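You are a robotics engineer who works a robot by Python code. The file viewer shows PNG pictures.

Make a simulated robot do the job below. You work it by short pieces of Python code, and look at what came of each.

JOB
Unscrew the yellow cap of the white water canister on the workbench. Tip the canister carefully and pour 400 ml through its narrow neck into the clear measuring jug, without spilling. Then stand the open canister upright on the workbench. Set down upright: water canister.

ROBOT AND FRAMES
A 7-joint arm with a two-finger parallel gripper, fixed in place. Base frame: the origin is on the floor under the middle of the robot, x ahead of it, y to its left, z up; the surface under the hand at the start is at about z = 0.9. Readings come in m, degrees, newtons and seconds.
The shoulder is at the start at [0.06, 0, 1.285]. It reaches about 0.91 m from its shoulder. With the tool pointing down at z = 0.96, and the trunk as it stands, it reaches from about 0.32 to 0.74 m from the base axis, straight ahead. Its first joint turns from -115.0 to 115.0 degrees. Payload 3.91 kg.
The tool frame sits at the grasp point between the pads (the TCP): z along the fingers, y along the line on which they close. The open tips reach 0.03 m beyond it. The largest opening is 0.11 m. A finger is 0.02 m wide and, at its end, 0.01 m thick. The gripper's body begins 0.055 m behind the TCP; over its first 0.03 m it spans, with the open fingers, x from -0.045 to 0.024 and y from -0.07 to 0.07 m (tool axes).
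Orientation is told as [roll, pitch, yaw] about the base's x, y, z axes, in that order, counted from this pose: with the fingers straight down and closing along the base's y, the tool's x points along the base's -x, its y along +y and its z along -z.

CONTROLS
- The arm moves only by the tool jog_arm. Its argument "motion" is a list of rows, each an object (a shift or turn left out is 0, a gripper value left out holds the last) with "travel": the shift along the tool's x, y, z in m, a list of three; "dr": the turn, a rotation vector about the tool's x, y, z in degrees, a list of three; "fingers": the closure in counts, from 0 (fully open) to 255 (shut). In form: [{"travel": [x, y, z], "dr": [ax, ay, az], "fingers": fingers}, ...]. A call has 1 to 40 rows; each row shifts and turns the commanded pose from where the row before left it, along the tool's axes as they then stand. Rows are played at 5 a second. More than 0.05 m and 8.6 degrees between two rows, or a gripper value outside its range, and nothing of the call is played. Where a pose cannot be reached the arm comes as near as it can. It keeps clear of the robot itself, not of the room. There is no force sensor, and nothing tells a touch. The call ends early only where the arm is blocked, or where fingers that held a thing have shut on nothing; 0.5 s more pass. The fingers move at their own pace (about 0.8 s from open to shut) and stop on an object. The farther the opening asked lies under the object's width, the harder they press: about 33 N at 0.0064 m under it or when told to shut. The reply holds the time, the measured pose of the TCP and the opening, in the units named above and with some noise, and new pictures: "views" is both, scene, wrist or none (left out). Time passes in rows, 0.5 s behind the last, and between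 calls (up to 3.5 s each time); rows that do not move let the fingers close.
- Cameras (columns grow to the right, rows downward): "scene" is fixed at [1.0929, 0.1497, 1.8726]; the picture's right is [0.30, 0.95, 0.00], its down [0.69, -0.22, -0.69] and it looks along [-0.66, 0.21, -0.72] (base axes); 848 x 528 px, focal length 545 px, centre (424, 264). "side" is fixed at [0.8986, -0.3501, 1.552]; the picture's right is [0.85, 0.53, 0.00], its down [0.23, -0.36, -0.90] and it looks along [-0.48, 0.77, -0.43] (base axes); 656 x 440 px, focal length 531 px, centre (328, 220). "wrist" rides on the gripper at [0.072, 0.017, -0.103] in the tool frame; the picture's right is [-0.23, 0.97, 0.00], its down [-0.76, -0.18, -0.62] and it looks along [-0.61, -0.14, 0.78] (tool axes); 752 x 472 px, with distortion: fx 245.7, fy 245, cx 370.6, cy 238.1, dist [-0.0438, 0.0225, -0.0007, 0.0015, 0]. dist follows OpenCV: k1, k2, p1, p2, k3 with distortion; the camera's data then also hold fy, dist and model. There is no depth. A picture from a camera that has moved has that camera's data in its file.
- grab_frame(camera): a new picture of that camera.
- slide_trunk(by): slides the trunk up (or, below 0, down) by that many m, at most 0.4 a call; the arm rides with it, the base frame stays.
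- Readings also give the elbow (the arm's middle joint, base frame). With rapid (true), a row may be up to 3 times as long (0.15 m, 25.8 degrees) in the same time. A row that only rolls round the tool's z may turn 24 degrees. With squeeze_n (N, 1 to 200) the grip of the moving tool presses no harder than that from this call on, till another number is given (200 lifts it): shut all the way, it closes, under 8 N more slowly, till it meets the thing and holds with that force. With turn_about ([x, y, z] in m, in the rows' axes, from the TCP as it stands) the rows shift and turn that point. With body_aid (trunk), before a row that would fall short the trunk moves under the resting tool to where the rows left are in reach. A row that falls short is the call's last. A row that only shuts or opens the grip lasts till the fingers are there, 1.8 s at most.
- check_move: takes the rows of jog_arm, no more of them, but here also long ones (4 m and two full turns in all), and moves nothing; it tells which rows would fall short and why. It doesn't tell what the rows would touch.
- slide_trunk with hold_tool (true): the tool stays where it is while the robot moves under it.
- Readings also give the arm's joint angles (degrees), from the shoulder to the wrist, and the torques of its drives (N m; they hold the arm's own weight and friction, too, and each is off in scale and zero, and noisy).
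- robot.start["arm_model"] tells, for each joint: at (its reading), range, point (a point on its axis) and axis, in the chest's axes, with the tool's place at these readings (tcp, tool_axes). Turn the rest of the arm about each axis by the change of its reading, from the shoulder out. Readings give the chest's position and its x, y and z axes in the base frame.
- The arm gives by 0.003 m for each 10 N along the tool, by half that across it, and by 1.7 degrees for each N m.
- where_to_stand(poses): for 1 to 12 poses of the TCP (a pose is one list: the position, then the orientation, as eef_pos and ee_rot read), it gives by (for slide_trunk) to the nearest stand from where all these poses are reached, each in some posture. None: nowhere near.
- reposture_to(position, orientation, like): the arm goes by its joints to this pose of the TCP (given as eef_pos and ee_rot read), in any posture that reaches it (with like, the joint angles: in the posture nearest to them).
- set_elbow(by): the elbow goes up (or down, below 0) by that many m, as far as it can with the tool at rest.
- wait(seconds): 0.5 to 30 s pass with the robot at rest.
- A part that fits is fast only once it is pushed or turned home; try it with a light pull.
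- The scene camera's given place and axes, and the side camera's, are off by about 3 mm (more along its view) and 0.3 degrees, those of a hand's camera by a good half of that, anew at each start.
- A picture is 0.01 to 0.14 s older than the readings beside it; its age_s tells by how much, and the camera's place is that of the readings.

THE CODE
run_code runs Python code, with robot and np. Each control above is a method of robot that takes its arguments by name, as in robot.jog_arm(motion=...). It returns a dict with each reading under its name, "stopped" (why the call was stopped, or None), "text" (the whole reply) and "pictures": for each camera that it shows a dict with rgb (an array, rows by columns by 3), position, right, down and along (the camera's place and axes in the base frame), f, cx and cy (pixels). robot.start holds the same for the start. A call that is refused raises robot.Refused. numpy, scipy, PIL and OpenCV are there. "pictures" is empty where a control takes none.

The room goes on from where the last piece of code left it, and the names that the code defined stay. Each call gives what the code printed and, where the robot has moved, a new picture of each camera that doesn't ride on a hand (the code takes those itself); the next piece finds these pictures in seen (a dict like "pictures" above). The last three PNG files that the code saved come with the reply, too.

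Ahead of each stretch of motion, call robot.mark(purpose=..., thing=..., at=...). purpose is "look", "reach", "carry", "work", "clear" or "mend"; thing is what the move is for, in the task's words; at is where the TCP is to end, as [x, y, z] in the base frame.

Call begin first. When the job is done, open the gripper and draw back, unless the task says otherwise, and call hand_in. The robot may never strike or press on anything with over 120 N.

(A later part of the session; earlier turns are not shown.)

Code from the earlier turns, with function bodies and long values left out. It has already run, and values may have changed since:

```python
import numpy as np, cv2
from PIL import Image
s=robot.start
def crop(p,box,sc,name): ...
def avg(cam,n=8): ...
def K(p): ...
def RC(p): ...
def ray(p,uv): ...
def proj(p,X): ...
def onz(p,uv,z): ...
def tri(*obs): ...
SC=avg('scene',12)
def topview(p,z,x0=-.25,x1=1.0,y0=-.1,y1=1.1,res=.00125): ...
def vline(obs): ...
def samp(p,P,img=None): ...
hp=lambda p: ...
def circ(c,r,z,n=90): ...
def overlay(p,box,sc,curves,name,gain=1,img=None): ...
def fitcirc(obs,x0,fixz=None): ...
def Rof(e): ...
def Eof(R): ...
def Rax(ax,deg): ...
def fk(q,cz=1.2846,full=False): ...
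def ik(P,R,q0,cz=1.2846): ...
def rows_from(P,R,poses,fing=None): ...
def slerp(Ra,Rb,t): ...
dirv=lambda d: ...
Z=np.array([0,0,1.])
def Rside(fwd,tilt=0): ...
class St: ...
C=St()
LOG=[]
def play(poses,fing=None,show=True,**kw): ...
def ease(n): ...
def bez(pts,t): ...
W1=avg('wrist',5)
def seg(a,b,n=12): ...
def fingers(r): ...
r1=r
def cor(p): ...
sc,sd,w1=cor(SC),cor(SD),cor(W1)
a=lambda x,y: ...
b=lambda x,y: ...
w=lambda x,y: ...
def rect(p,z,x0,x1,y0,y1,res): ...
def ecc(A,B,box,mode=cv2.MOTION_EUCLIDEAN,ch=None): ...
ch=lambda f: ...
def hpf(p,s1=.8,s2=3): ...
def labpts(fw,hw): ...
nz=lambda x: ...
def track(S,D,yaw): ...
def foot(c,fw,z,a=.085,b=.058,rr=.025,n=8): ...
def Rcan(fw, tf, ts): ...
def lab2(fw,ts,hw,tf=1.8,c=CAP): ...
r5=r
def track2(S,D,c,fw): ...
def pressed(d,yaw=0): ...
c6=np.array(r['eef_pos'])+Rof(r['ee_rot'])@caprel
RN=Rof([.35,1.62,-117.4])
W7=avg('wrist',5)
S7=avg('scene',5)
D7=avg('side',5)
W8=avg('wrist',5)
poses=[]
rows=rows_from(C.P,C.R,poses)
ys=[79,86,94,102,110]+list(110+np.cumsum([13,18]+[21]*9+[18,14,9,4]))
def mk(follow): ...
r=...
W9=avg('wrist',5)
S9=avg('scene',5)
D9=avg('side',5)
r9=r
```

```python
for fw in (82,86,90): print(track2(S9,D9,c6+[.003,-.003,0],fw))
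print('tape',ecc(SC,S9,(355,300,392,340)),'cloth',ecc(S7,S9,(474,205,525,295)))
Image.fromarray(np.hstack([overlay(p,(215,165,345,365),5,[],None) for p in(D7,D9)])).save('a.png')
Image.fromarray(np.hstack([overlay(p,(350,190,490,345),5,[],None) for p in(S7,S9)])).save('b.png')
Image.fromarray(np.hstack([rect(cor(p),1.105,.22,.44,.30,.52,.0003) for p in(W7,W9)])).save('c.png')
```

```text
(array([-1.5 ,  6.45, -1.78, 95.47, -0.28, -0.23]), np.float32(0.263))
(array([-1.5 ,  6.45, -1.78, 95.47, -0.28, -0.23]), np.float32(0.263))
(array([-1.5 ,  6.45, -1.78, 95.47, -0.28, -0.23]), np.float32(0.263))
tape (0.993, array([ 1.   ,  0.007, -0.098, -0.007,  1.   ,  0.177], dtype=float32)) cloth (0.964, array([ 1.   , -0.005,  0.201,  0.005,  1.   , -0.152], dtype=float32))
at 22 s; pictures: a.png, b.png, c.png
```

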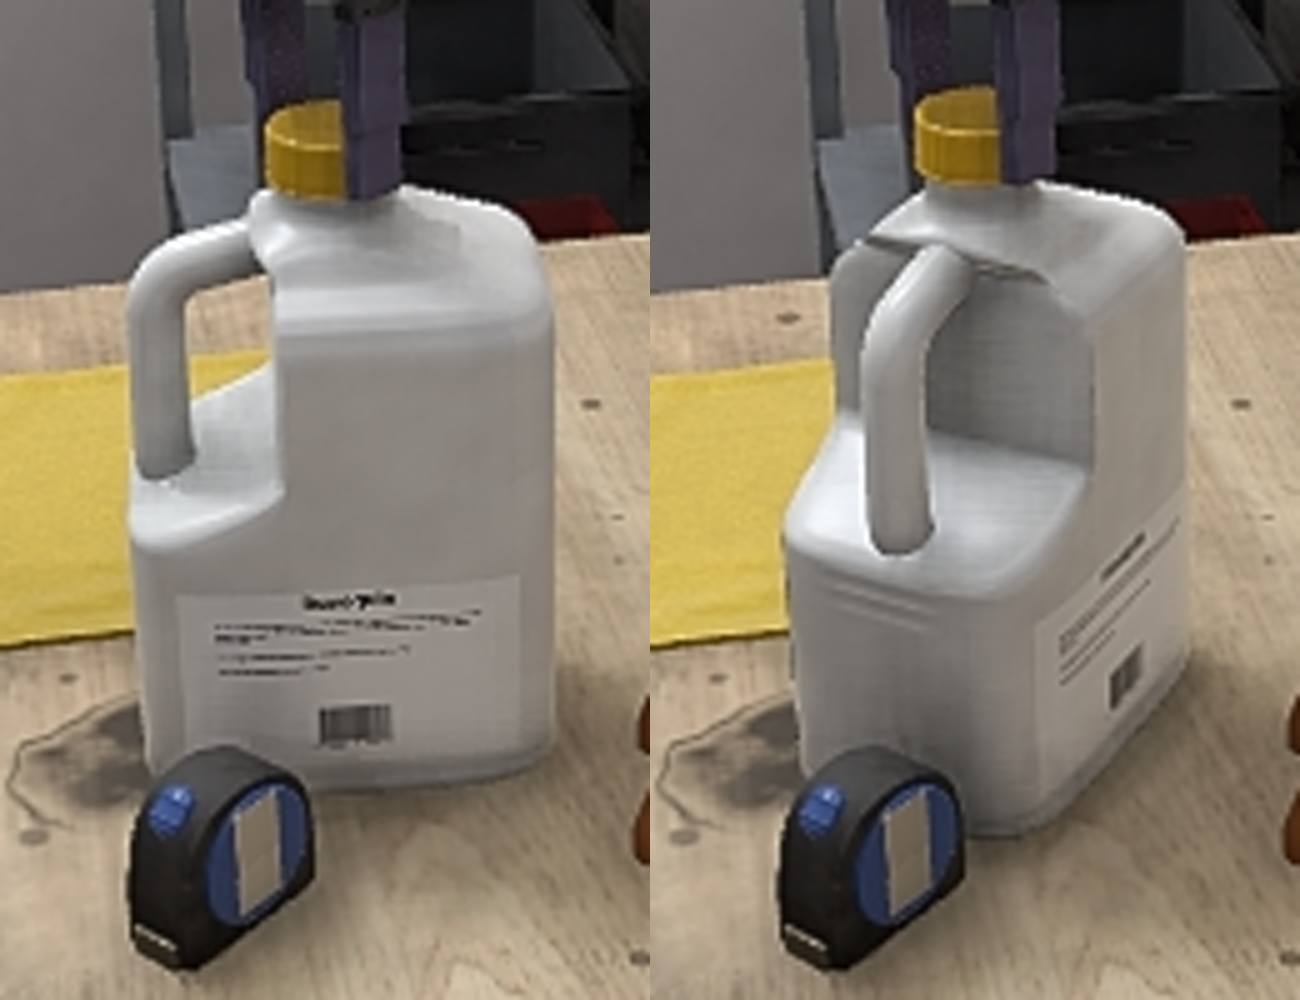

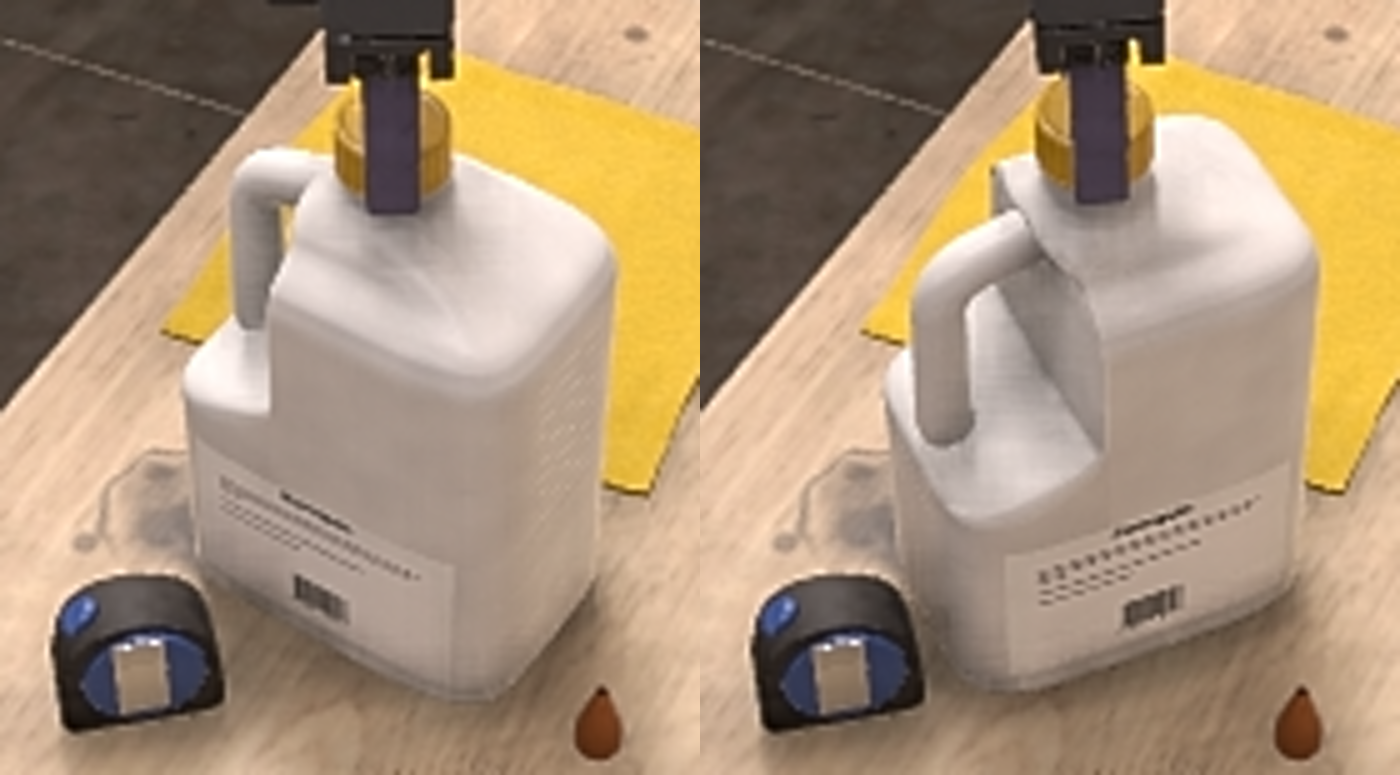

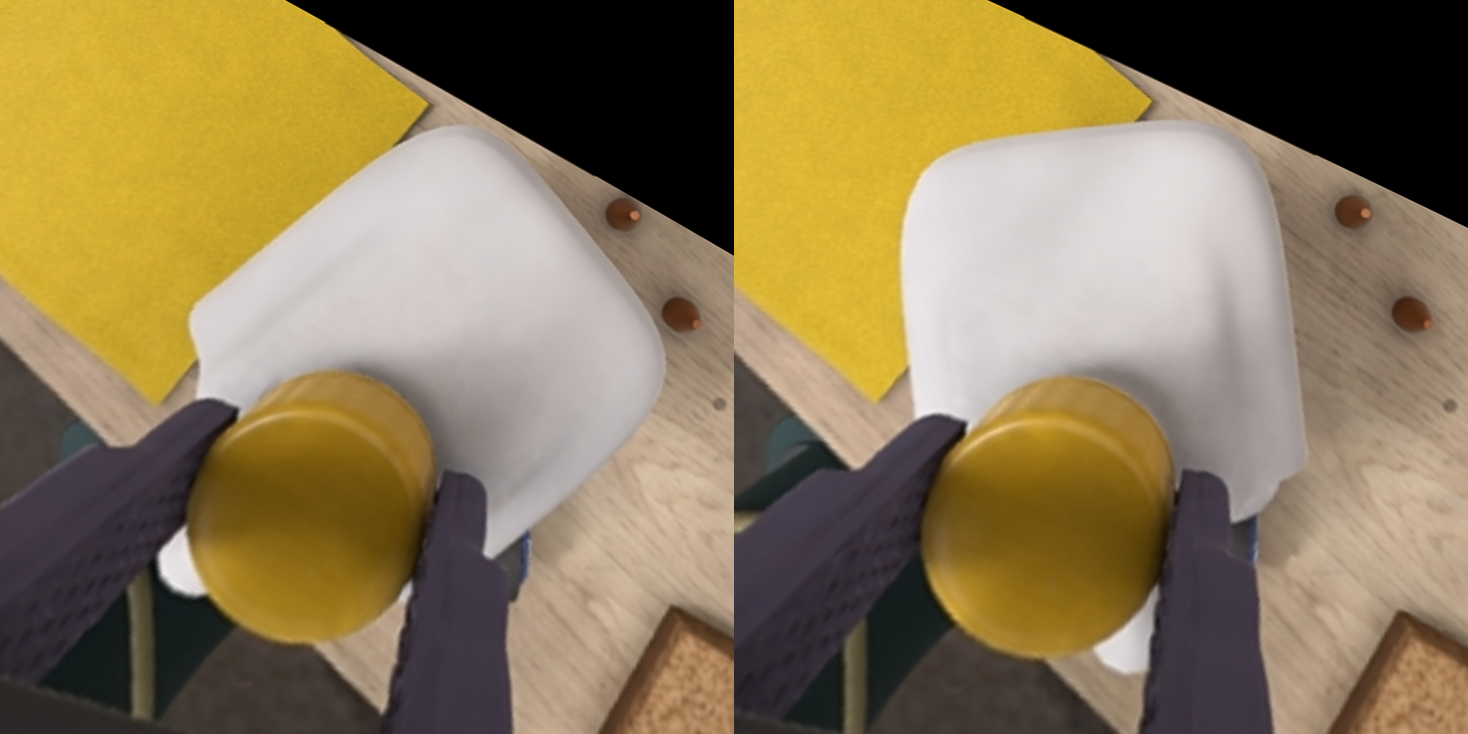

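```python
P,R=C.P.copy(),Rax(Z,375)@RN
robot.mark(purpose='work',thing='yellow cap',at=(P+Z*.01).tolist())
r=play([(P+Z*h,R) for h in(.003,.006,.009,.011)])
W10=avg('wrist',5);S10=avg('scene',5);D10=avg('side',5);r10=r
print(track2(S10,D10,c6+[.003,-.003,0],95))
Image.fromarray(np.hstack([overlay(p,(245,160,320,230),10,[],None) for p in(D9,D10)])).save('a.png')
```

```text
t: 23.3
eef_pos: [0.3286, 0.396, 1.198]
ee_rot: [0.3, 1.6, -102.3]
width: 0.0462
joint angles: [-11.1, 53.9, 72.7, 105.6, -57.9, 65.7, -153.1]
joint torques: [-0.33, -11.15, 5.09, -6.27, 0.23, 0.07, -0.06]
elbow: [0.365, 0.0966, 1.5034]
joints allow a turn about the tool's z of: [360.0, -30.0]
trunk travel left (down, up): [-0.87, 0.12]
chest position: [-0.0002, 0.0001, 1.2842]
chest axes: [[1.0, 0.0002, -0.0004], [-0.0002, 1.0, -0.0002], [0.0004, 0.0002, 1.0]]
cmd [0.3294 0.3946 1.1936] [   0.4    1.6 -102.4] err mm [-0.8  1.4  4.4] [ 0.1 -0.  -0.1]
(array([-1.7 ,  5.98, -1.72, 95.32, -0.42, -0.3 ]), np.float32(0.26))
at 23 s; pictures: scene, side, a.png
```

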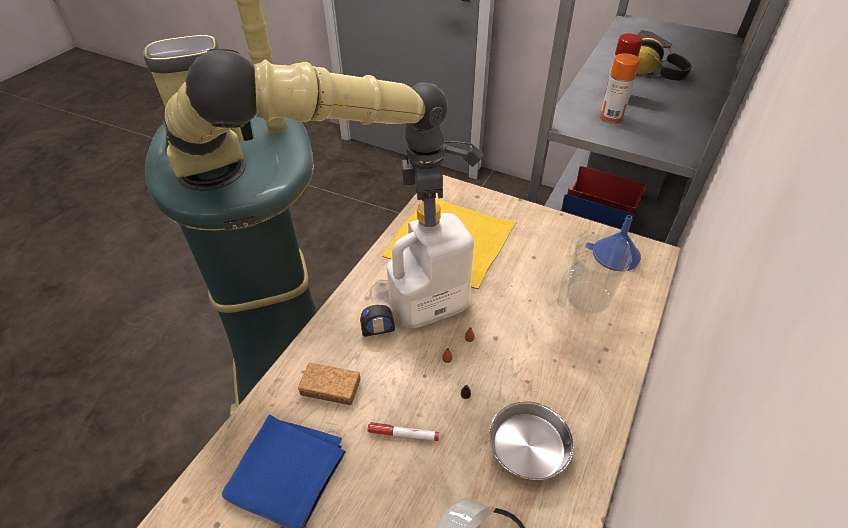

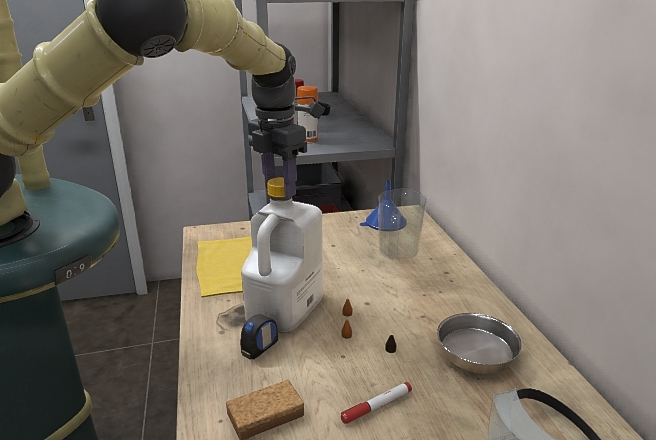

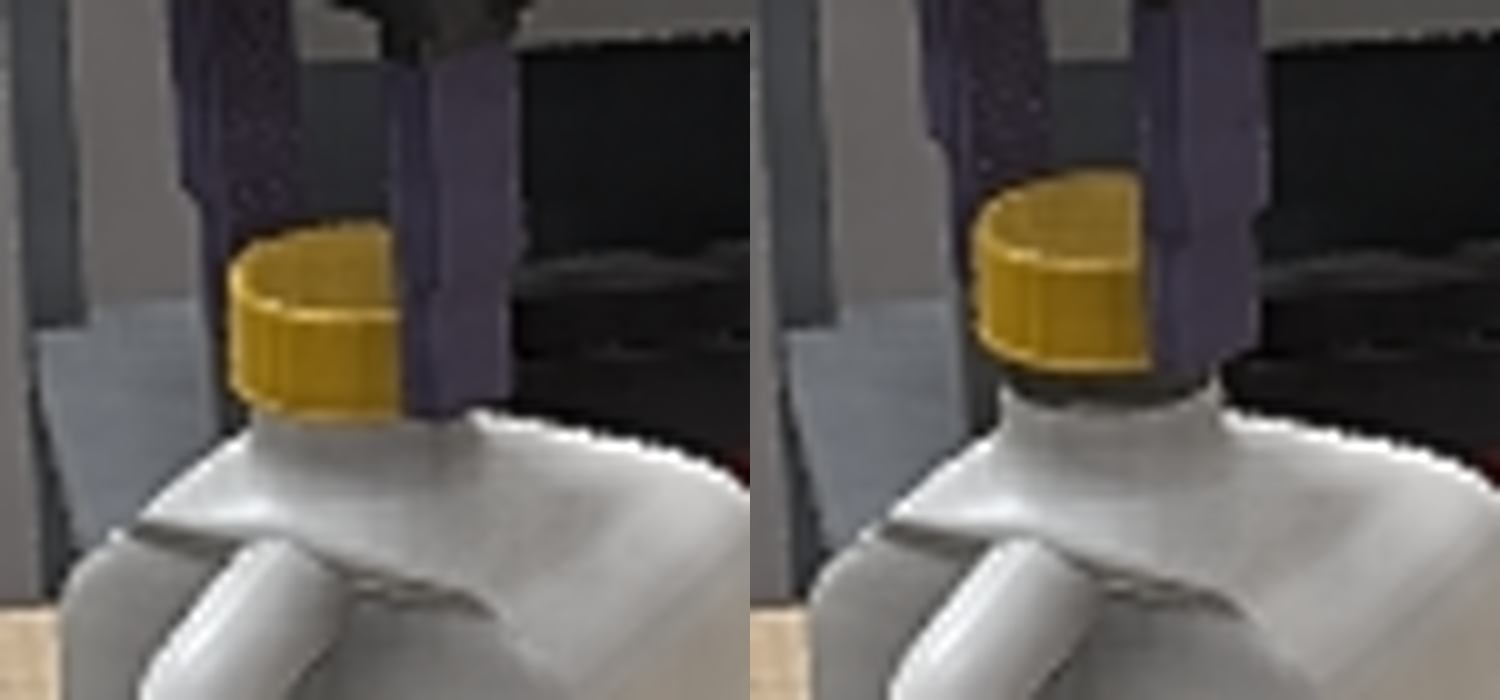

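```python
def Jz(r):
    P,T,pts_,axs=fk(np.array(r['joint angles']),r['chest position'][2],True)
    jz=lambda X,n:np.array([np.cross(axs[i],X-pts_[i])[2] if i<n else 0 for i in range(7)])
    return jz(pts_[3],3),jz(pts_[5],5),jz(P,7)
for n,r_ in(('start',s),('hover',r1),('grasp',LOG[1]),('free',r10),('r9',r9),('hang',r5)):
    e,w_,t_=Jz(r_);tq=np.array(r_['joint torques']);print(n,e[1].round(3),w_[1:4],tq[1:4],(tq[2:4]/w_[2:4]).round(1))
SJ=avg('scene',40);DJ=avg('side',40)
def midplane(p,c,fw,lat=0,res=.0003):
    UU,VV=np.meshgrid(np.arange(-.11,.11,res),np.arange(.01,-.3,-res))
    P=c+np.stack([UU.ravel(),lat+0*UU.ravel(),VV.ravel()],1)@Rcan(fw,0,0).T
    uv=(proj(p,P)-.5).astype(np.float32).reshape(UU.shape+(2,));im=cv2.remap(p['rgb'],uv[...,0],uv[...,1],cv2.INTER_CUBIC).copy()
    for x in np.arange(-.1,.11,.01):
        u=int(round((x+.11)/res));im[::4,min(u,im.shape[1]-1)]=(255,0,0);cv2.putText(im,'%d'%round(x*100),(u,12),0,.4,(0,255,255))
    for z in np.arange(0,-.295,-.01):
        v=int(round((.01-z)/res));im[v,::4]=(255,0,0);cv2.putText(im,'%d'%round(z*100),(0,v),0,.4,(0,255,255))
    return im
x7,_=track2(S7,D7,c6+[.003,-.003,0],40);print(x7)
c7=c6+[.003,-.003,0]+x7[:3]/1000
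Image.fromarray(np.hstack([midplane(cor(D7),c7,39),midplane(cor(S7),c7,39)])).save('a.png')
overlay(SJ,(550,220,645,320),11,[],'b.png',gain=3)
overlay(DJ,(355,170,440,270),11,[],'c.png',gain=2);
```

```text
start -0.198 [-0.5012  0.0212 -0.3061] [-10.71  -0.19 -10.44] [-9.  34.1]
hover -0.323 [-0.6197 -0.0623 -0.2971] [-15.42  -1.38  -9.58] [22.2 32.2]
grasp -0.332 [-0.6178 -0.0733 -0.2868] [-15.01  -1.47  -9.8 ] [20.1 34.2]
free -0.32 [-0.3364  0.2682 -0.1714] [-11.15   5.09  -6.27] [19.  36.6]
r9 -0.324 [-0.3375  0.2692 -0.1659] [-11.4    4.8   -5.25] [17.8 31.6]
hang -0.234 [-0.4531 -0.0671 -0.2389] [-14.94  -2.41 -12.02] [35.9 50.3]
[ 1.31  1.29  0.86 38.51  0.41  0.66]
at 23 s; pictures: a.png, b.png, c.png
```

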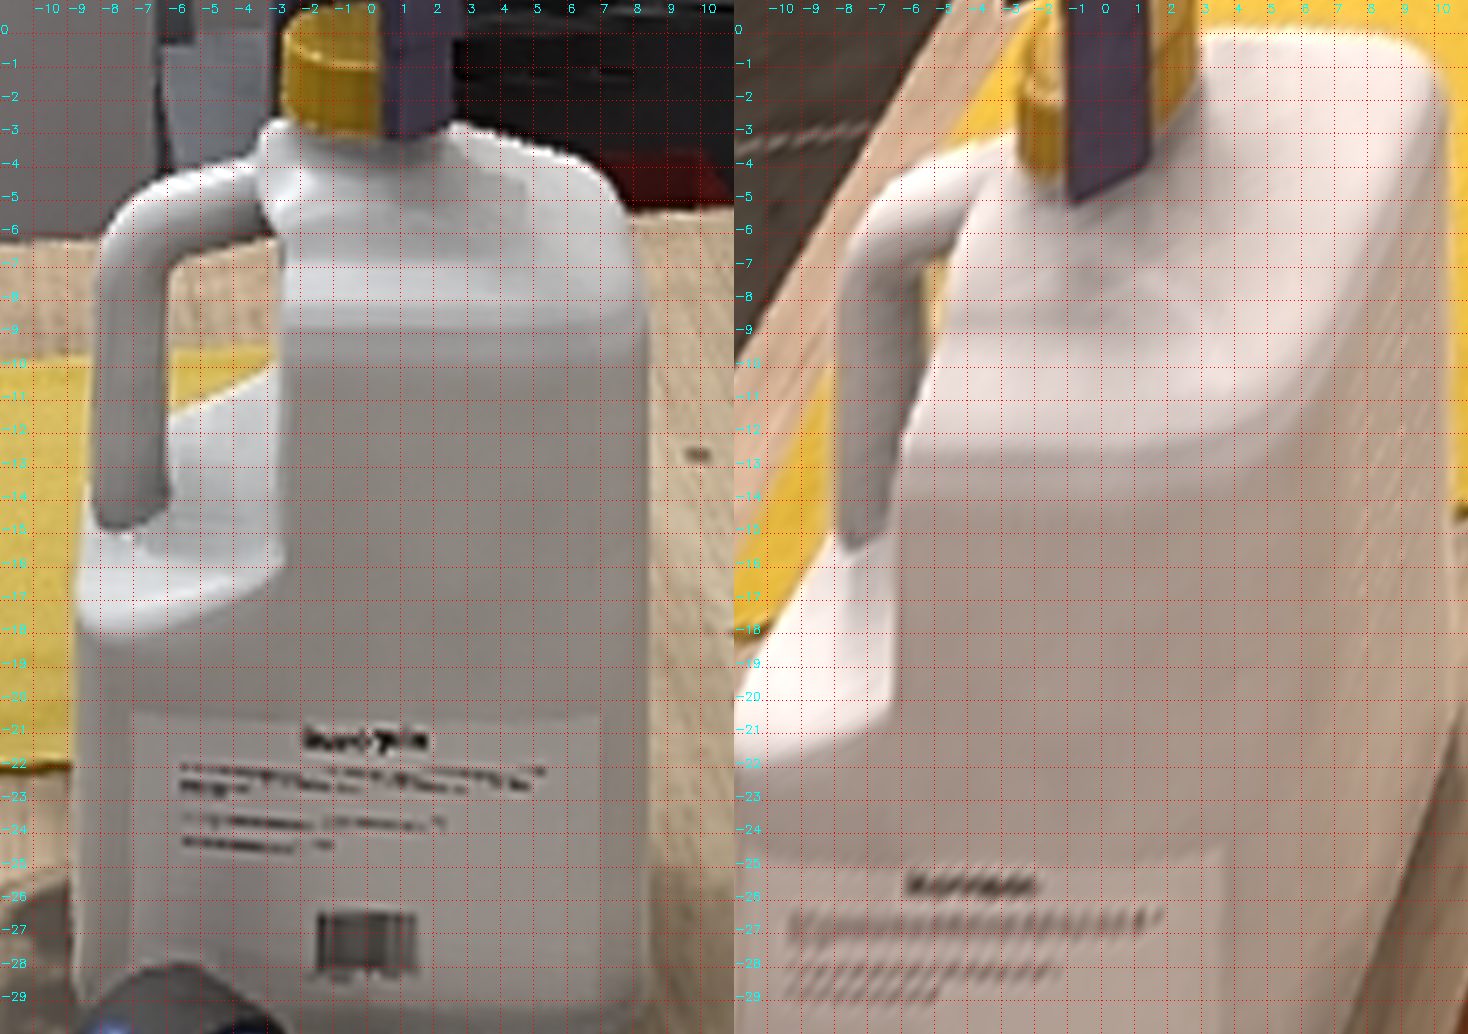

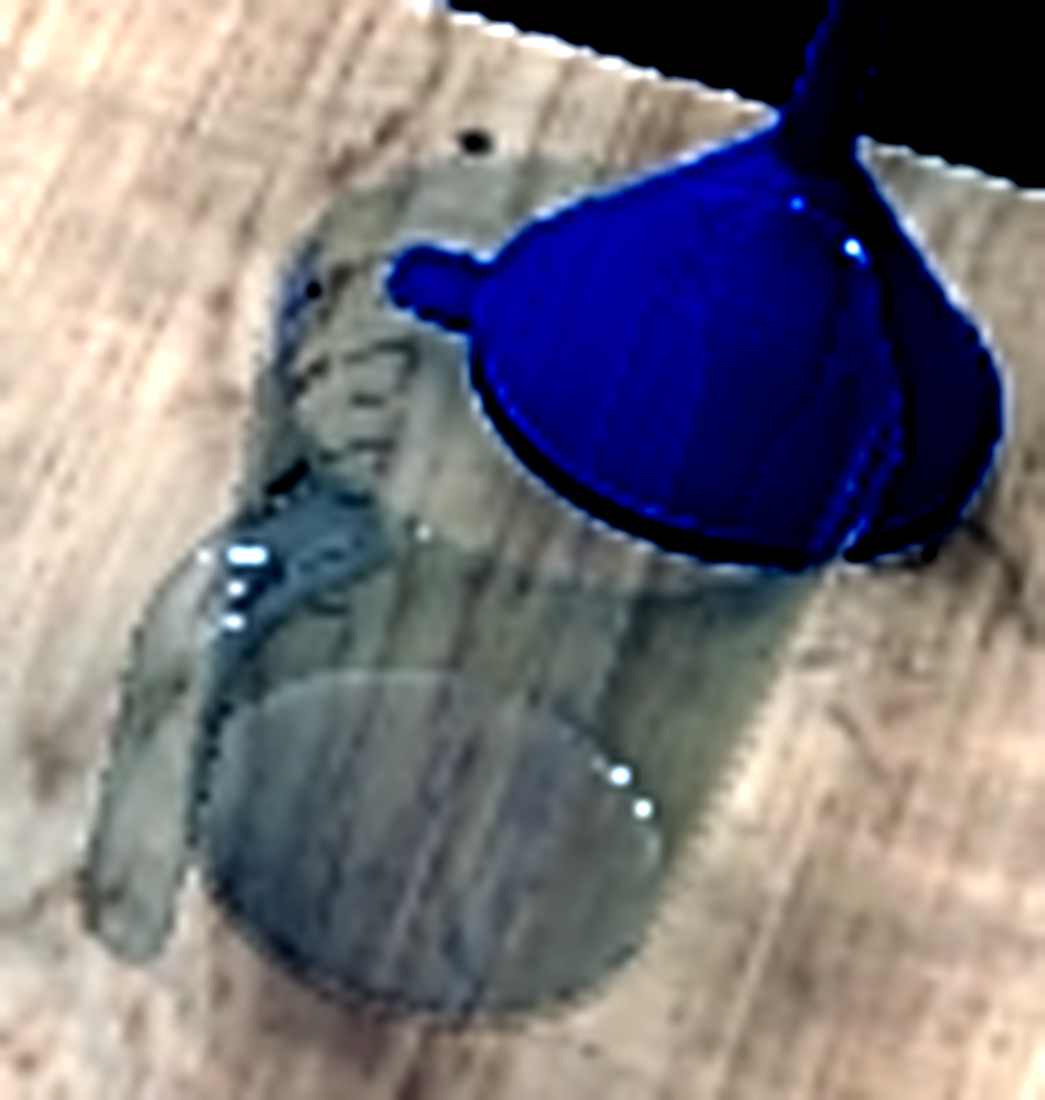

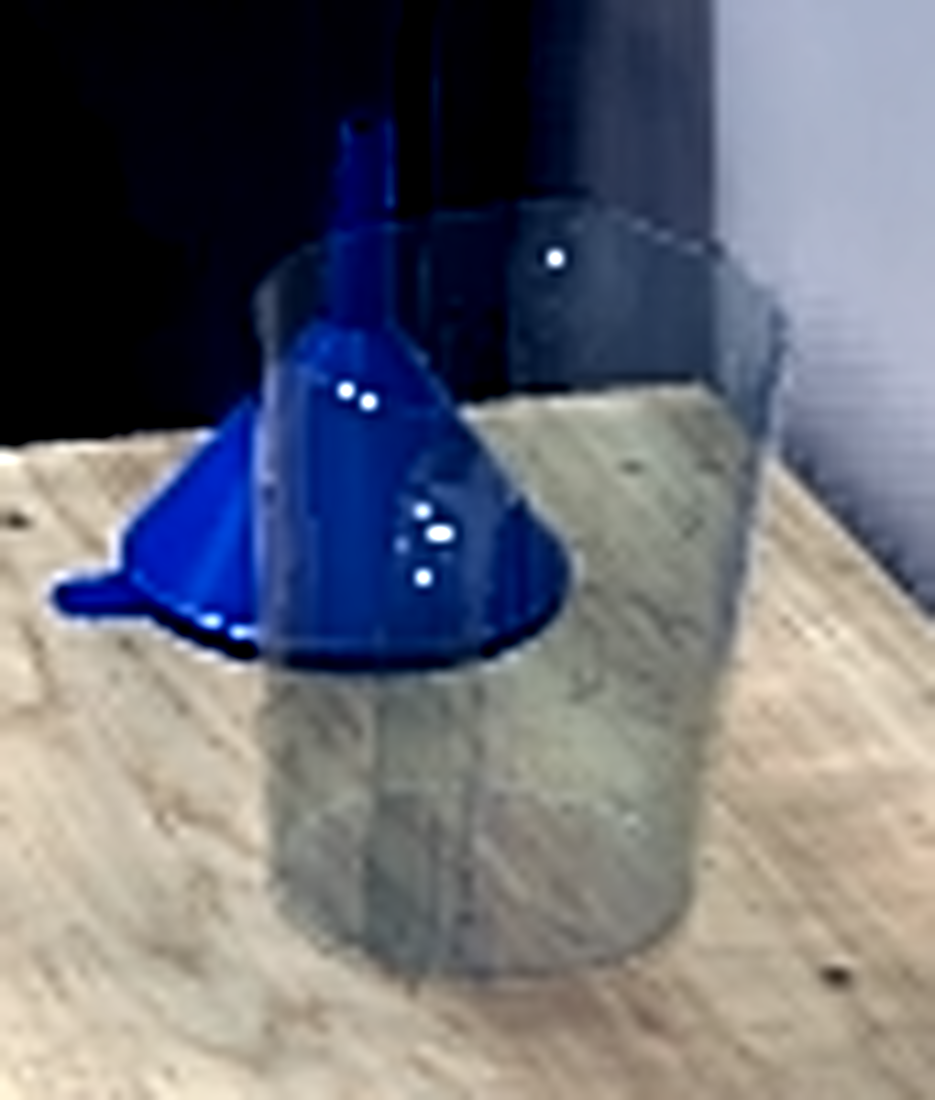

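```python
sj,dj=cor(SJ),cor(DJ)
a=lambda x,y:np.array((550+x/11,220+y/11));b=lambda x,y:np.array((355+x/11,170+y/11))
floor_=[(sj,a(*q)) for q in [(208,800),(225,725),(290,683),(380,667),(480,678),(560,712),(625,775),(660,850)]]+[(dj,b(*q)) for q in [(285,850),(325,812),(400,790),(500,785),(580,795),(640,820),(685,870)]]
outer=[(sj,a(*q)) for q in [(203,880),(240,940),(320,1000),(400,1022),(480,1028),(570,1005),(635,960)]]+[(dj,b(*q)) for q in [(275,905),(330,948),(420,975),(500,980),(600,968),(660,942),(692,900)]]
rim=[(sj,a(*q)) for q in [(272,330),(290,250),(345,192),(430,160),(500,155),(580,160),(905,410),(885,490),(830,555),(740,588),(620,592),(520,572),(424,533)]]+[(dj,b(*q)) for q in [(252,305),(280,258),(345,228),(420,212),(700,245),(760,285),(785,325),(346,390),(440,410)]]
for n,o in(('floor',floor_),('outer',outer),('both',floor_+outer),('rim',rim)): print(n,fitcirc(o,[.42,.76,.9,.05]))
for c in [(.53,.72),(.5,.82),(.4,.62),(.52,.55),(.53,.29)]:
    X,Y=np.meshgrid(np.arange(-.04,.04,.002)+c[0],np.arange(-.04,.04,.002)+c[1]);best=[];h1,h2=hp(SJ),hp(DJ)
    for z in np.arange(.88,.91,.00025):
        P=np.stack([X.ravel(),Y.ravel(),np.full(X.size,z)],1);best.append((np.corrcoef(samp(sj,P,h1),samp(dj,P,h2))[0,1],z))
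    print(c,np.round(max(best),4))
xb,_=fitcirc(floor_+outer,[.42,.76,.9,.05]);xt,_=fitcirc(rim,[.42,.76,.9,.05])
TH,HH=np.meshgrid(np.radians(np.arange(260,120,-.2)),np.arange(.16,-.01,-.0002))
k=(HH/(xt[2]-xb[2])).ravel();X=xb+np.outer(k,xt-xb);P=X[:,:3]+X[:,3:]*np.stack([np.cos(TH).ravel(),np.sin(TH).ravel(),0*k],1)
uv=(proj(sj,P)-.5).astype(np.float32).reshape(TH.shape+(2,));im=cv2.remap(hpf(SJ,.3,2.5),uv[...,0],uv[...,1],cv2.INTER_CUBIC)
im=np.clip(im*1500+150,0,255).astype(np.uint8);im=np.dstack([im]*3).copy()
for h in np.arange(0,.16,.01):
    v=int((.16-h)/.0002);im[v,-60:]=(255,0,0);cv2.putText(im,'%d'%round(h*1000),(im.shape[1]-40,v-2),0,.45,(255,0,0))
Image.fromarray(im).save('a.png')
# gripper outline in tool frame
def intool(W,r,uv,axis,val):
    R=Rof(r['ee_rot']);o=R.T@(W['position']-r['eef_pos']);d=R.T@ray(cor(W),uv);return o+d*(val-o[axis])/d[axis]
for uv in[(185,302.5),(557.5,243.5)]: print(intool(W9,r9,uv,2,-.055))
for uv in[(145,360),(613,303)]: print(intool(W9,r9,uv,0,.024))
for uv in[(240+1165/5,120+342/5),(240+140/5,120+548/5),(240+1360/5,120+612/5)]: print(intool(W1,r1,uv,0,.01))
```

```text
floor (array([0.4236, 0.7608, 0.8991, 0.0483]), array([-0.8,  2. ,  1.2,  0.5,  1.2,  1.3, -0.5, -1.3, -1.3, -1.5, -2.2, -1. ,  1.6,  1.4, -0.6]))
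outer (array([0.425 , 0.754 , 0.9036, 0.0503]), array([-2.1,  0.2,  2. ,  1. ,  0.9,  0.2,  0.8,  0.2,  0.9,  0.4, -1. , -1.2, -1.1, -1.1]))
both (array([0.4248, 0.7575, 0.9005, 0.0491]), array([-3.6,  0. ,  0.2,  0.6,  2. ,  2.6,  0.9, -0.1, -2.3, -2. , -2.4, -1. ,  1.5,  1.1, -1.3,  1.1,  2.6,  3.4,  1.6,  0.8, -0.6, -0.4,  1.7,
        1.3, -0.3, -2.1, -2.4, -2. , -1.1]))
rim (array([0.4245, 0.7574, 1.0437, 0.0598]), array([-0.2,  0.5,  1.3,  1. , -0.2, -0.4,  0.6,  0.1,  1.5,  1. ,  0.3, -0. ,  0.3, -0.9, -0.9, -0.5,  0.7,  0.4, -1.8, -1.6,  0.6, -1.5]))
(0.53, 0.72) [0.9522 0.8957]
(0.5, 0.82) [0.7468 0.8962]
(0.4, 0.62) [0.9559 0.897 ]
(0.52, 0.55) [0.9418 0.8962]
(0.53, 0.29) [0.8282 0.8957]
[ 0.023  -0.0577 -0.055 ]
[ 0.0225  0.0568 -0.055 ]
[ 0.024  -0.0559 -0.0747]
[ 0.024   0.0553 -0.0752]
[ 0.01    0.0512 -0.0005]
[ 0.01   -0.0526 -0.0005]
[ 0.01    0.0511 -0.0403]
at 23 s; pictures: a.png
```

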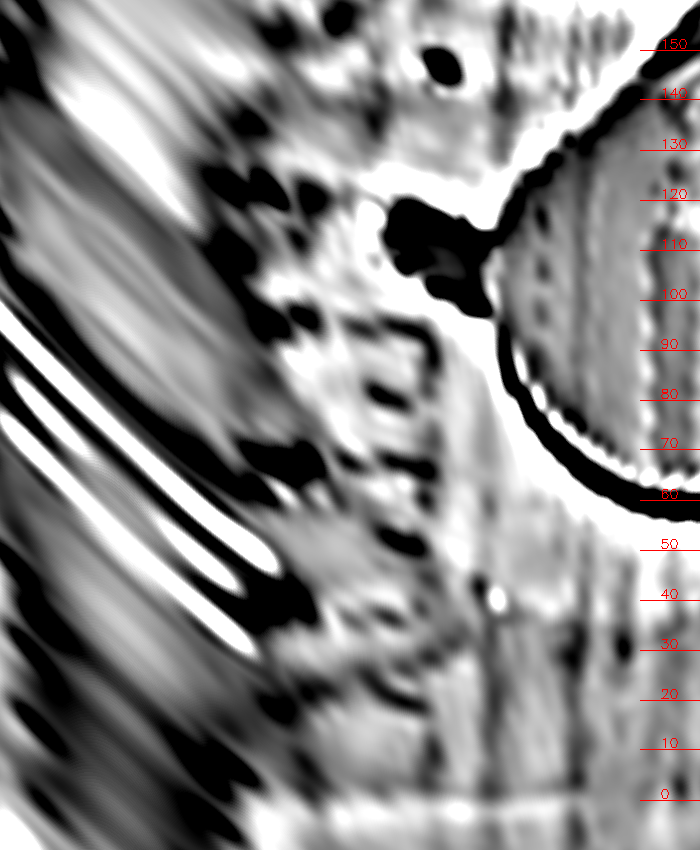

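```python
JUG=np.array([.4245,.7575,0]);ZT=.895
CN=np.array([.329,.397,1.172]);FW=95.4
def Rgrip(beta,gam): # tool axes in canister frame (x fwd,y left,z up)
    R=np.array([[0,1,0],[0,0,1],[1,0,0.]]) # cols: x=up,y=fwd,z=left
    return Rax(Z,-gam)@Rax([1,0,0],-beta)@R
BAR=np.array([-.0705,0,-.107]);LIP=np.array([.02,0,-.015]);DEL=.014
def tool_of(c,Rc,Rg,back=0):
    R=Rc@Rg;return c+Rc@BAR-R[:,2]*(DEL+back),R
for beta,gam in((10,0),(20,0),(20,10),(30,12)):
    Rg=Rgrip(beta,gam);print('beta',beta,'gam',gam,'body corner',BAR+Rg@[.024,.057,-.055-DEL])
    for q0 in ([-35,70,10,70,140,110,0],[-10,85,60,70,60,100,20],[-5,100,90,70,30,100,20]):
        for back in (0,.05):
            q,e=ik(*tool_of(CN,Rcan(FW,0,0),Rg,back),np.array(q0,float));print('  ',back,q.round(),round(e,1))
```

```text
beta 10 gam 0 body corner [-0.0135 -0.0638 -0.0714]
   0 [-41.  78. -11.  67.  38. 115.  12.] 0.0
   0.05 [-18.  89.  43.  50.   3. 115.  46.] 0.2
   0 [-22.  81.  27.  67.  14. 105.  34.] 0.0
   0.05 [-17.  90.  45.  50.   1. 115.  47.] 0.1
   0 [-12.  89.  51.  67.  -3. 103.  51.] 0.0
   0.05 [-16.  90.  48.  50.  -0. 115.  48.] 0.1
beta 20 gam 0 body corner [-0.0135 -0.0566 -0.0608]
   0 [-53.  76. -32.  73.  48. 114.   1.] 0.0
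   0.05 [-40.  76. -15.  59.  38. 115.  14.] 0.0
   0 [-22.  75.  25.  73.  12.  95.  33.] 0.0
   0.05 [-23.  77.  25.  59.  11. 106.  35.] 0.0
   0 [-11.  83.  50.  73.  -6.  95.  50.] 0.0
   0.05 [-13.  85.  51.  59.  -7. 105.  50.] 0.0
beta 20 gam 10 body corner [-0.0242 -0.0657 -0.0608]
   0 [-51.  74. -31.  79.  54. 111.   3.] 0.0
   0.05 [-44.  75. -28.  68.  51. 115.   9.] 0.0
   0 [-19.  72.  25.  79.  18.  88.  34.] 0.0
   0.05 [-18.  74.  25.  68.  17.  97.  36.] 0.0
   0 [-7. 81. 48. 79. -1. 86. 51.] 0.0
   0.05 [-7. 82. 50. 68. -3. 95. 52.] 0.0
beta 30 gam 12 body corner [-0.0247 -0.0586 -0.0517]
   0 [-54.  70. -35.  86.  55. 102.   2.] 0.0
   0.05 [-50.  70. -37.  77.  54. 108.   5.] 0.0
   0 [-20.  66.  23.  86.  18.  78.  33.] 0.0
   0.05 [-18.  67.  23.  77.  16.  86.  36.] 0.0
   0 [-7. 75. 46. 86. -3. 76. 52.] 0.0
   0.05 [-6. 75. 49. 77. -4. 85. 53.] 0.0
at 23 s; pictures: none, as the robot has not moved
```

```python
def sync(r=None):
    r=r or C.last;C.P=np.array(r['eef_pos']);C.R=Rof(r['ee_rot'])
sync(r10);C.R=Rof([.35,1.62,257.7])
CP=np.array([.545,.30,.926])
robot.mark(purpose='carry',thing='yellow cap',at=CP.tolist())
P=C.P.copy();ts=ease(24)
ctrl=[P,P+Z*.09,[.50,.32,1.27],[.555,.295,1.22],CP+Z*.14,CP+Z*.012]
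sm=lambda u:(lambda v:v*v*(3-2*v))(np.clip(u,0,1))
yw=np.r_[0,ease(21),1,1]
poses=[(bez(ctrl,t),Rof([.35,1.62,257.7-262.3*y])) for t,y in zip(ts,yw)]
rows=rows_from(C.P,C.R,poses);print(max(np.linalg.norm(x['travel']) for x in rows),max(np.linalg.norm(x['dr']) for x in rows))
ck=robot.check_move(motion=rows)['text'];print(ck)
if 'every row' in ck:
    r=play(poses,rapid=True);r11=r
    W11=avg('wrist',5);S11=avg('scene',8);D11=avg('side',8)
    Pm=np.array(r['eef_pos'])
    overlay(cor(W11),(0,0,752,472),2,[],'a.png')
    u=proj(cor(D11),Pm)[0].astype(int);overlay(cor(D11),(u[0]-40,u[1]-30,u[0]+40,u[1]+45),10,fingers(r)+[circ(Pm,.0235,ZT,40)],'b.png')
    u=proj(cor(S11),Pm)[0].astype(int);overlay(cor(S11),(u[0]-40,u[1]-30,u[0]+40,u[1]+45),10,fingers(r)+[circ(Pm,.0235,ZT,40)],'c.png')
```

```text
0.033603619205765156 16.248672566371702
every row is in reach
t: 29.5
eef_pos: [0.5487, 0.2959, 0.9347]
ee_rot: [0.2, 1.4, -4.9]
width: 0.0462
joint angles: [-26.5, 70.4, 7.5, 77.3, -10.9, 34.0, 42.9]
joint torques: [0.25, -16.15, 0.25, -7.02, -0.08, -0.1, -0.05]
elbow: [0.3959, 0.1696, 1.3793]
joints allow a turn about the tool's z of: [170.0, -250.0]
trunk travel left (down, up): [-0.87, 0.12]
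chest position: [-0.0, 0.0003, 1.2839]
chest axes: [[1.0, -0.0003, 0.0], [0.0003, 1.0, -0.0002], [0.0, 0.0002, 1.0]]
cmd [0.545 0.3   0.938] [ 0.4  1.6 -4.6] err mm [ 3.7 -4.1 -3.3] [ 0.1 -0.2  0.3]
at 30 s; pictures: scene, side, a.png, b.png, c.png
```

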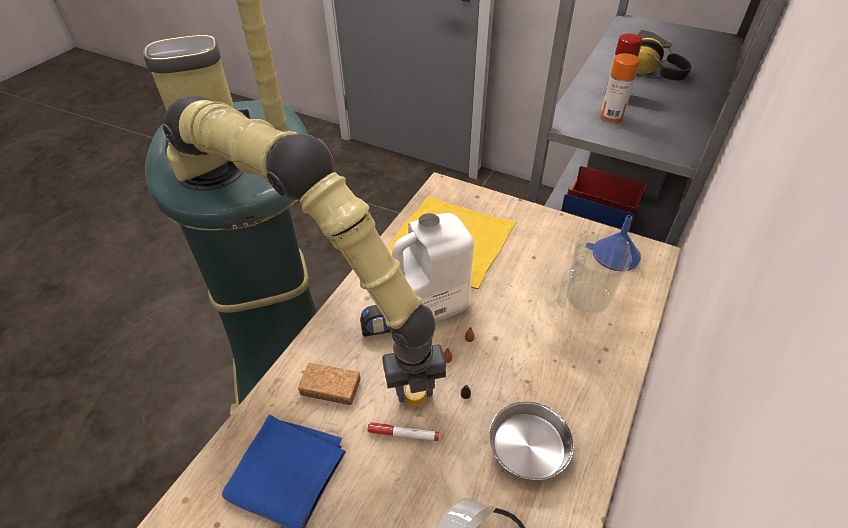

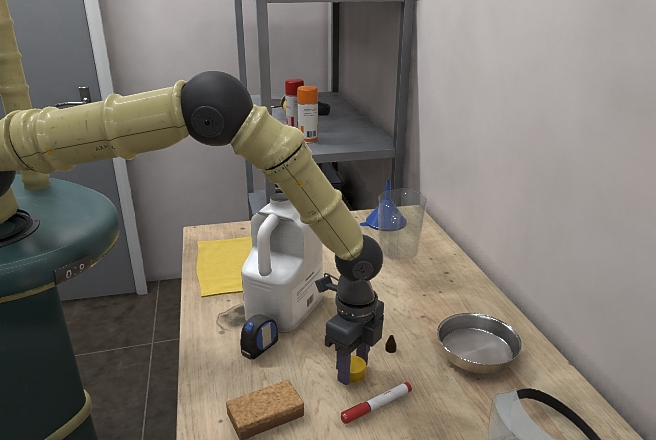

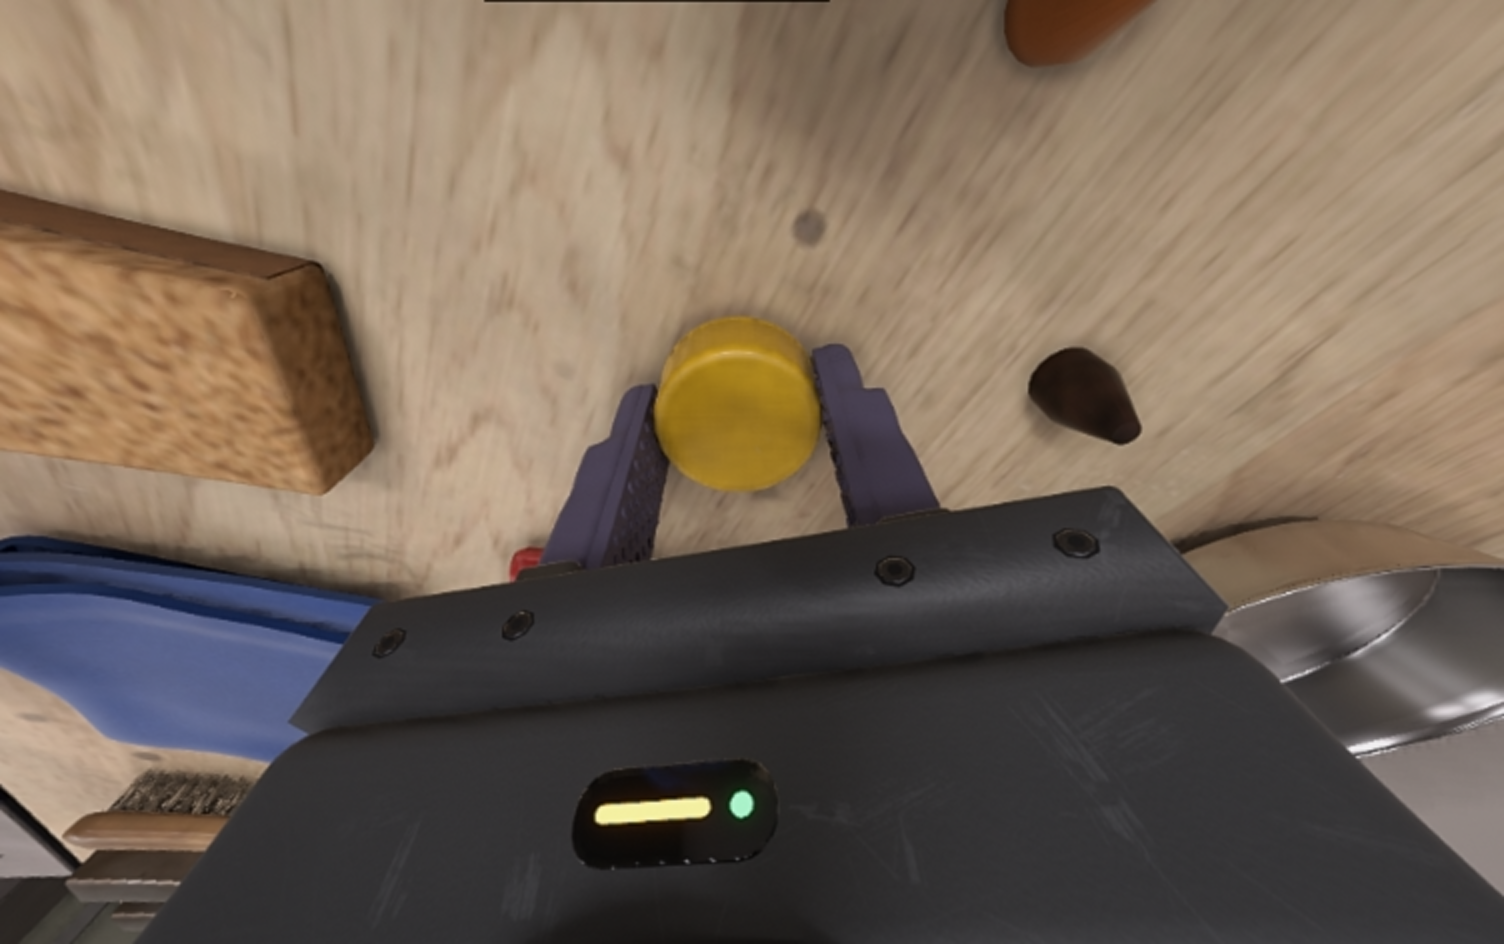

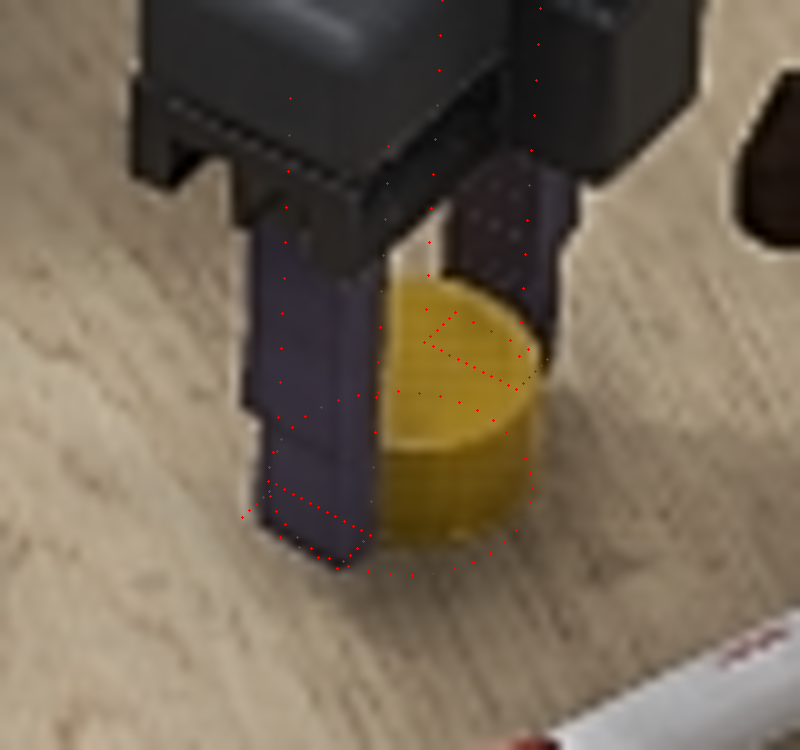

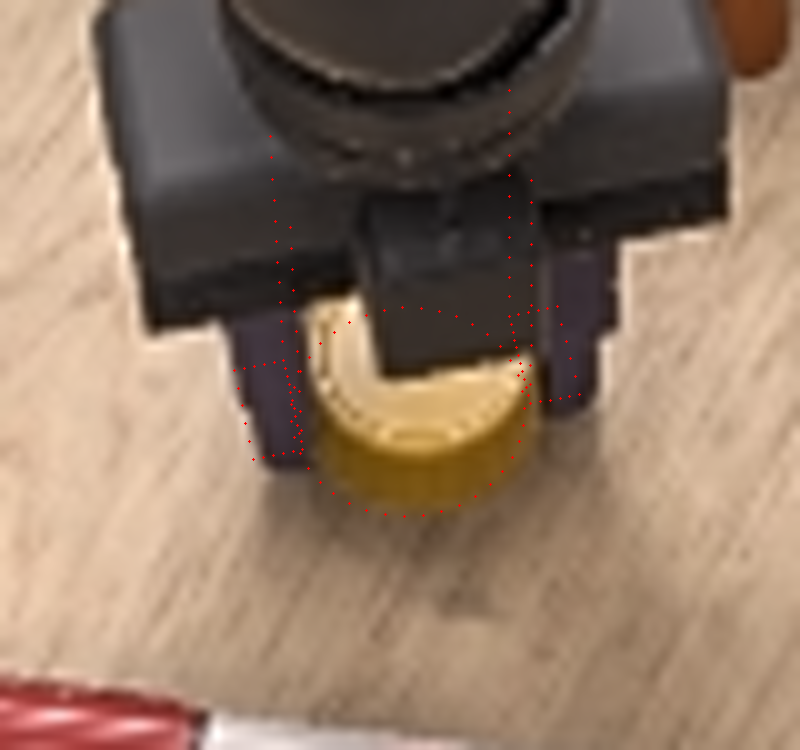

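```python
print(tri((cor(W11),(809/2,228/2)),(cor(W9),(1013.5/2,206.5/2))))
print(tri((W11,(809/2,228/2)),(W9,(1013.5/2,206.5/2))))
X=tri((cor(W11),(809/2,228/2)),(cor(W9),(1013.5/2,206.5/2)))[0]
print(tri((cor(W11),(809/2,228/2)),(w1,(240+1303/5,120+342/5))))
uD=proj(cor(D11),Pm)[0].astype(int)-[40,30];uS=proj(cor(S11),Pm)[0].astype(int)-[40,30]
print('cap top by fixed cams',tri((cor(D11),uD+[41.2,36.5]),(cor(S11),uS+[42.2,35.0])))
```

```text
(array([0.5126, 0.3304, 0.9003]), [array([3.9, 4.9]), array([-2.1,  1.8])])
(array([0.5124, 0.3286, 0.8974]), [array([1.8, 2.4]), array([-1. ,  0.8])])
(array([0.5128, 0.3297, 0.8972]), [array([1.9, 4.5]), array([-1.4,  0.5])])
cap top by fixed cams (array([0.5494, 0.2988, 0.9191]), [array([0.3, 0.2]), array([-0.1, -0.3])])
at 30 s; pictures: none, as the robot has not moved
```

```python
sync(r11);P,R=C.P.copy(),C.R.copy()
robot.mark(purpose='carry',thing='yellow cap',at=(P-Z*.0045).tolist())
r=play([(P-Z*.003,R),(P-Z*.0045,R)])
robot.mark(purpose='clear',thing='yellow cap',at=(P-Z*.0045).tolist())
r=play([(P-Z*.0045,R)],fing=[105])
W12=avg('wrist',5);r12=r
Image.fromarray(np.hstack([overlay(p,(280,100,460,280),4,[],None) for p in(W11,W12)])).save('a.png')
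RG=Rgrip(20,10);DEL=.010
Pp,Rp=tool_of(CN,Rcan(FW,0,0),RG,.06);print(Pp,Eof(Rp))
sync();P,R=C.P.copy(),C.R.copy()
ts=ease(16)
poses=[(bez([P,P+Z*.09,Pp-Rp[:,2]*.07,Pp],t),slerp(R,Rp,np.clip((t-.15)/.85,0,1))) for t in ts]
rows=rows_from(C.P,C.R,poses);print(max(np.linalg.norm(x['travel']) for x in rows),max(np.linalg.norm(x['dr']) for x in rows))
print(robot.check_move(motion=rows)['text'])
q=np.array(r['joint angles'])
for p_,R_ in poses:
    q,e=ik(p_,R_,q);print(p_,q.round(),round(e,1))
```

```text
t: 30.1
eef_pos: [0.5511, 0.2959, 0.9323]
ee_rot: [0.3, 1.3, -4.8]
width: 0.0462
joint angles: [-26.5, 70.5, 7.4, 77.6, -10.9, 33.4, 43.0]
joint torques: [0.43, -13.25, 0.51, -4.98, -0.05, 0.23, -0.11]
elbow: [0.3968, 0.1725, 1.3798]
joints allow a turn about the tool's z of: [170.0, -250.0]
trunk travel left (down, up): [-0.87, 0.12]
chest position: [0.0004, -0.0, 1.284]
chest axes: [[1.0, -0.001, 0.0001], [0.001, 1.0, 0.0001], [-0.0001, -0.0001, 1.0]]
cmd [0.5487 0.2959 0.9302] [ 0.2  1.4 -4.9] err mm [2.4 0.  2.1] [-0.1 -0.1 -0.1]
t: 30.7
eef_pos: [0.5478, 0.2969, 0.9296]
ee_rot: [0.3, 1.3, -4.7]
width: 0.0645
joint angles: [-26.6, 70.6, 7.4, 77.8, -10.9, 33.0, 43.0]
joint torques: [0.76, -13.5, -1.18, -5.19, -0.28, 0.71, 0.04]
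elbow: [0.3968, 0.172, 1.3824]
joints allow a turn about the tool's z of: [170.0, -250.0]
trunk travel left (down, up): [-0.87, 0.12]
chest position: [0.0005, 0.0004, 1.2839]
chest axes: [[1.0, -0.0005, 0.0], [0.0005, 1.0, -0.0003], [0.0, 0.0003, 1.0]]
cmd [0.5487 0.2959 0.9302] [ 0.2  1.4 -4.9] err mm [-0.9  1.  -0.6] [-0.1 -0.1 -0.2]
[0.4012 0.3215 1.0889] [-0.  70.  -4.6]
0.0220715946102536 6.518112794904486
every row is in reach
[0.5478 0.2969 0.9334] [-27.  70.   7.  78. -11.  33.  43.] 0.0
[0.5472 0.297  0.9427] [-27.  69.   7.  79. -11.  34.  43.] 0.0
[0.5453 0.2975 0.9573] [-27.  67.   8.  80. -11.  34.  43.] 0.0
[0.5407 0.2985 0.9771] [-26.  65.   9.  81. -10.  38.  42.] 0.0
[0.5333 0.3002 0.9979] [-23.  65.  12.  77.  -7.  47.  40.] 0.0
[0.5237 0.3023 1.0175] [-22.  65.  15.  74.  -5.  55.  38.] 0.0
[0.5122 0.3046 1.0357] [-20.  65.  17.  72.  -3.  63.  37.] 0.0
[0.4991 0.3072 1.052 ] [-19.  66.  19.  69.  -0.  71.  36.] 0.0
[0.4847 0.3099 1.0661] [-19.  67.  21.  68.   2.  77.  36.] 0.0
[0.4694 0.3126 1.0776] [-18.  68.  22.  67.   4.  83.  36.] 0.0
[0.4534 0.3152 1.0861] [-17.  69.  24.  66.   7.  87.  37.] 0.0
[0.437  0.3176 1.0913] [-17.  71.  25.  66.   9.  91.  37.] 0.0
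[0.4218 0.3195 1.0927] [-17.  72.  26.  66.  11.  95.  38.] 0.0
[0.4108 0.3207 1.0916] [-16.  74.  27.  66.  13.  96.  38.] 0.0
[0.404  0.3213 1.0899] [-16.  75.  28.  67.  14.  98.  38.] 0.0
[0.4012 0.3215 1.0889] [-16.  75.  28.  67.  14.  98.  38.] 0.0
at 31 s; pictures: scene, side, a.png
```

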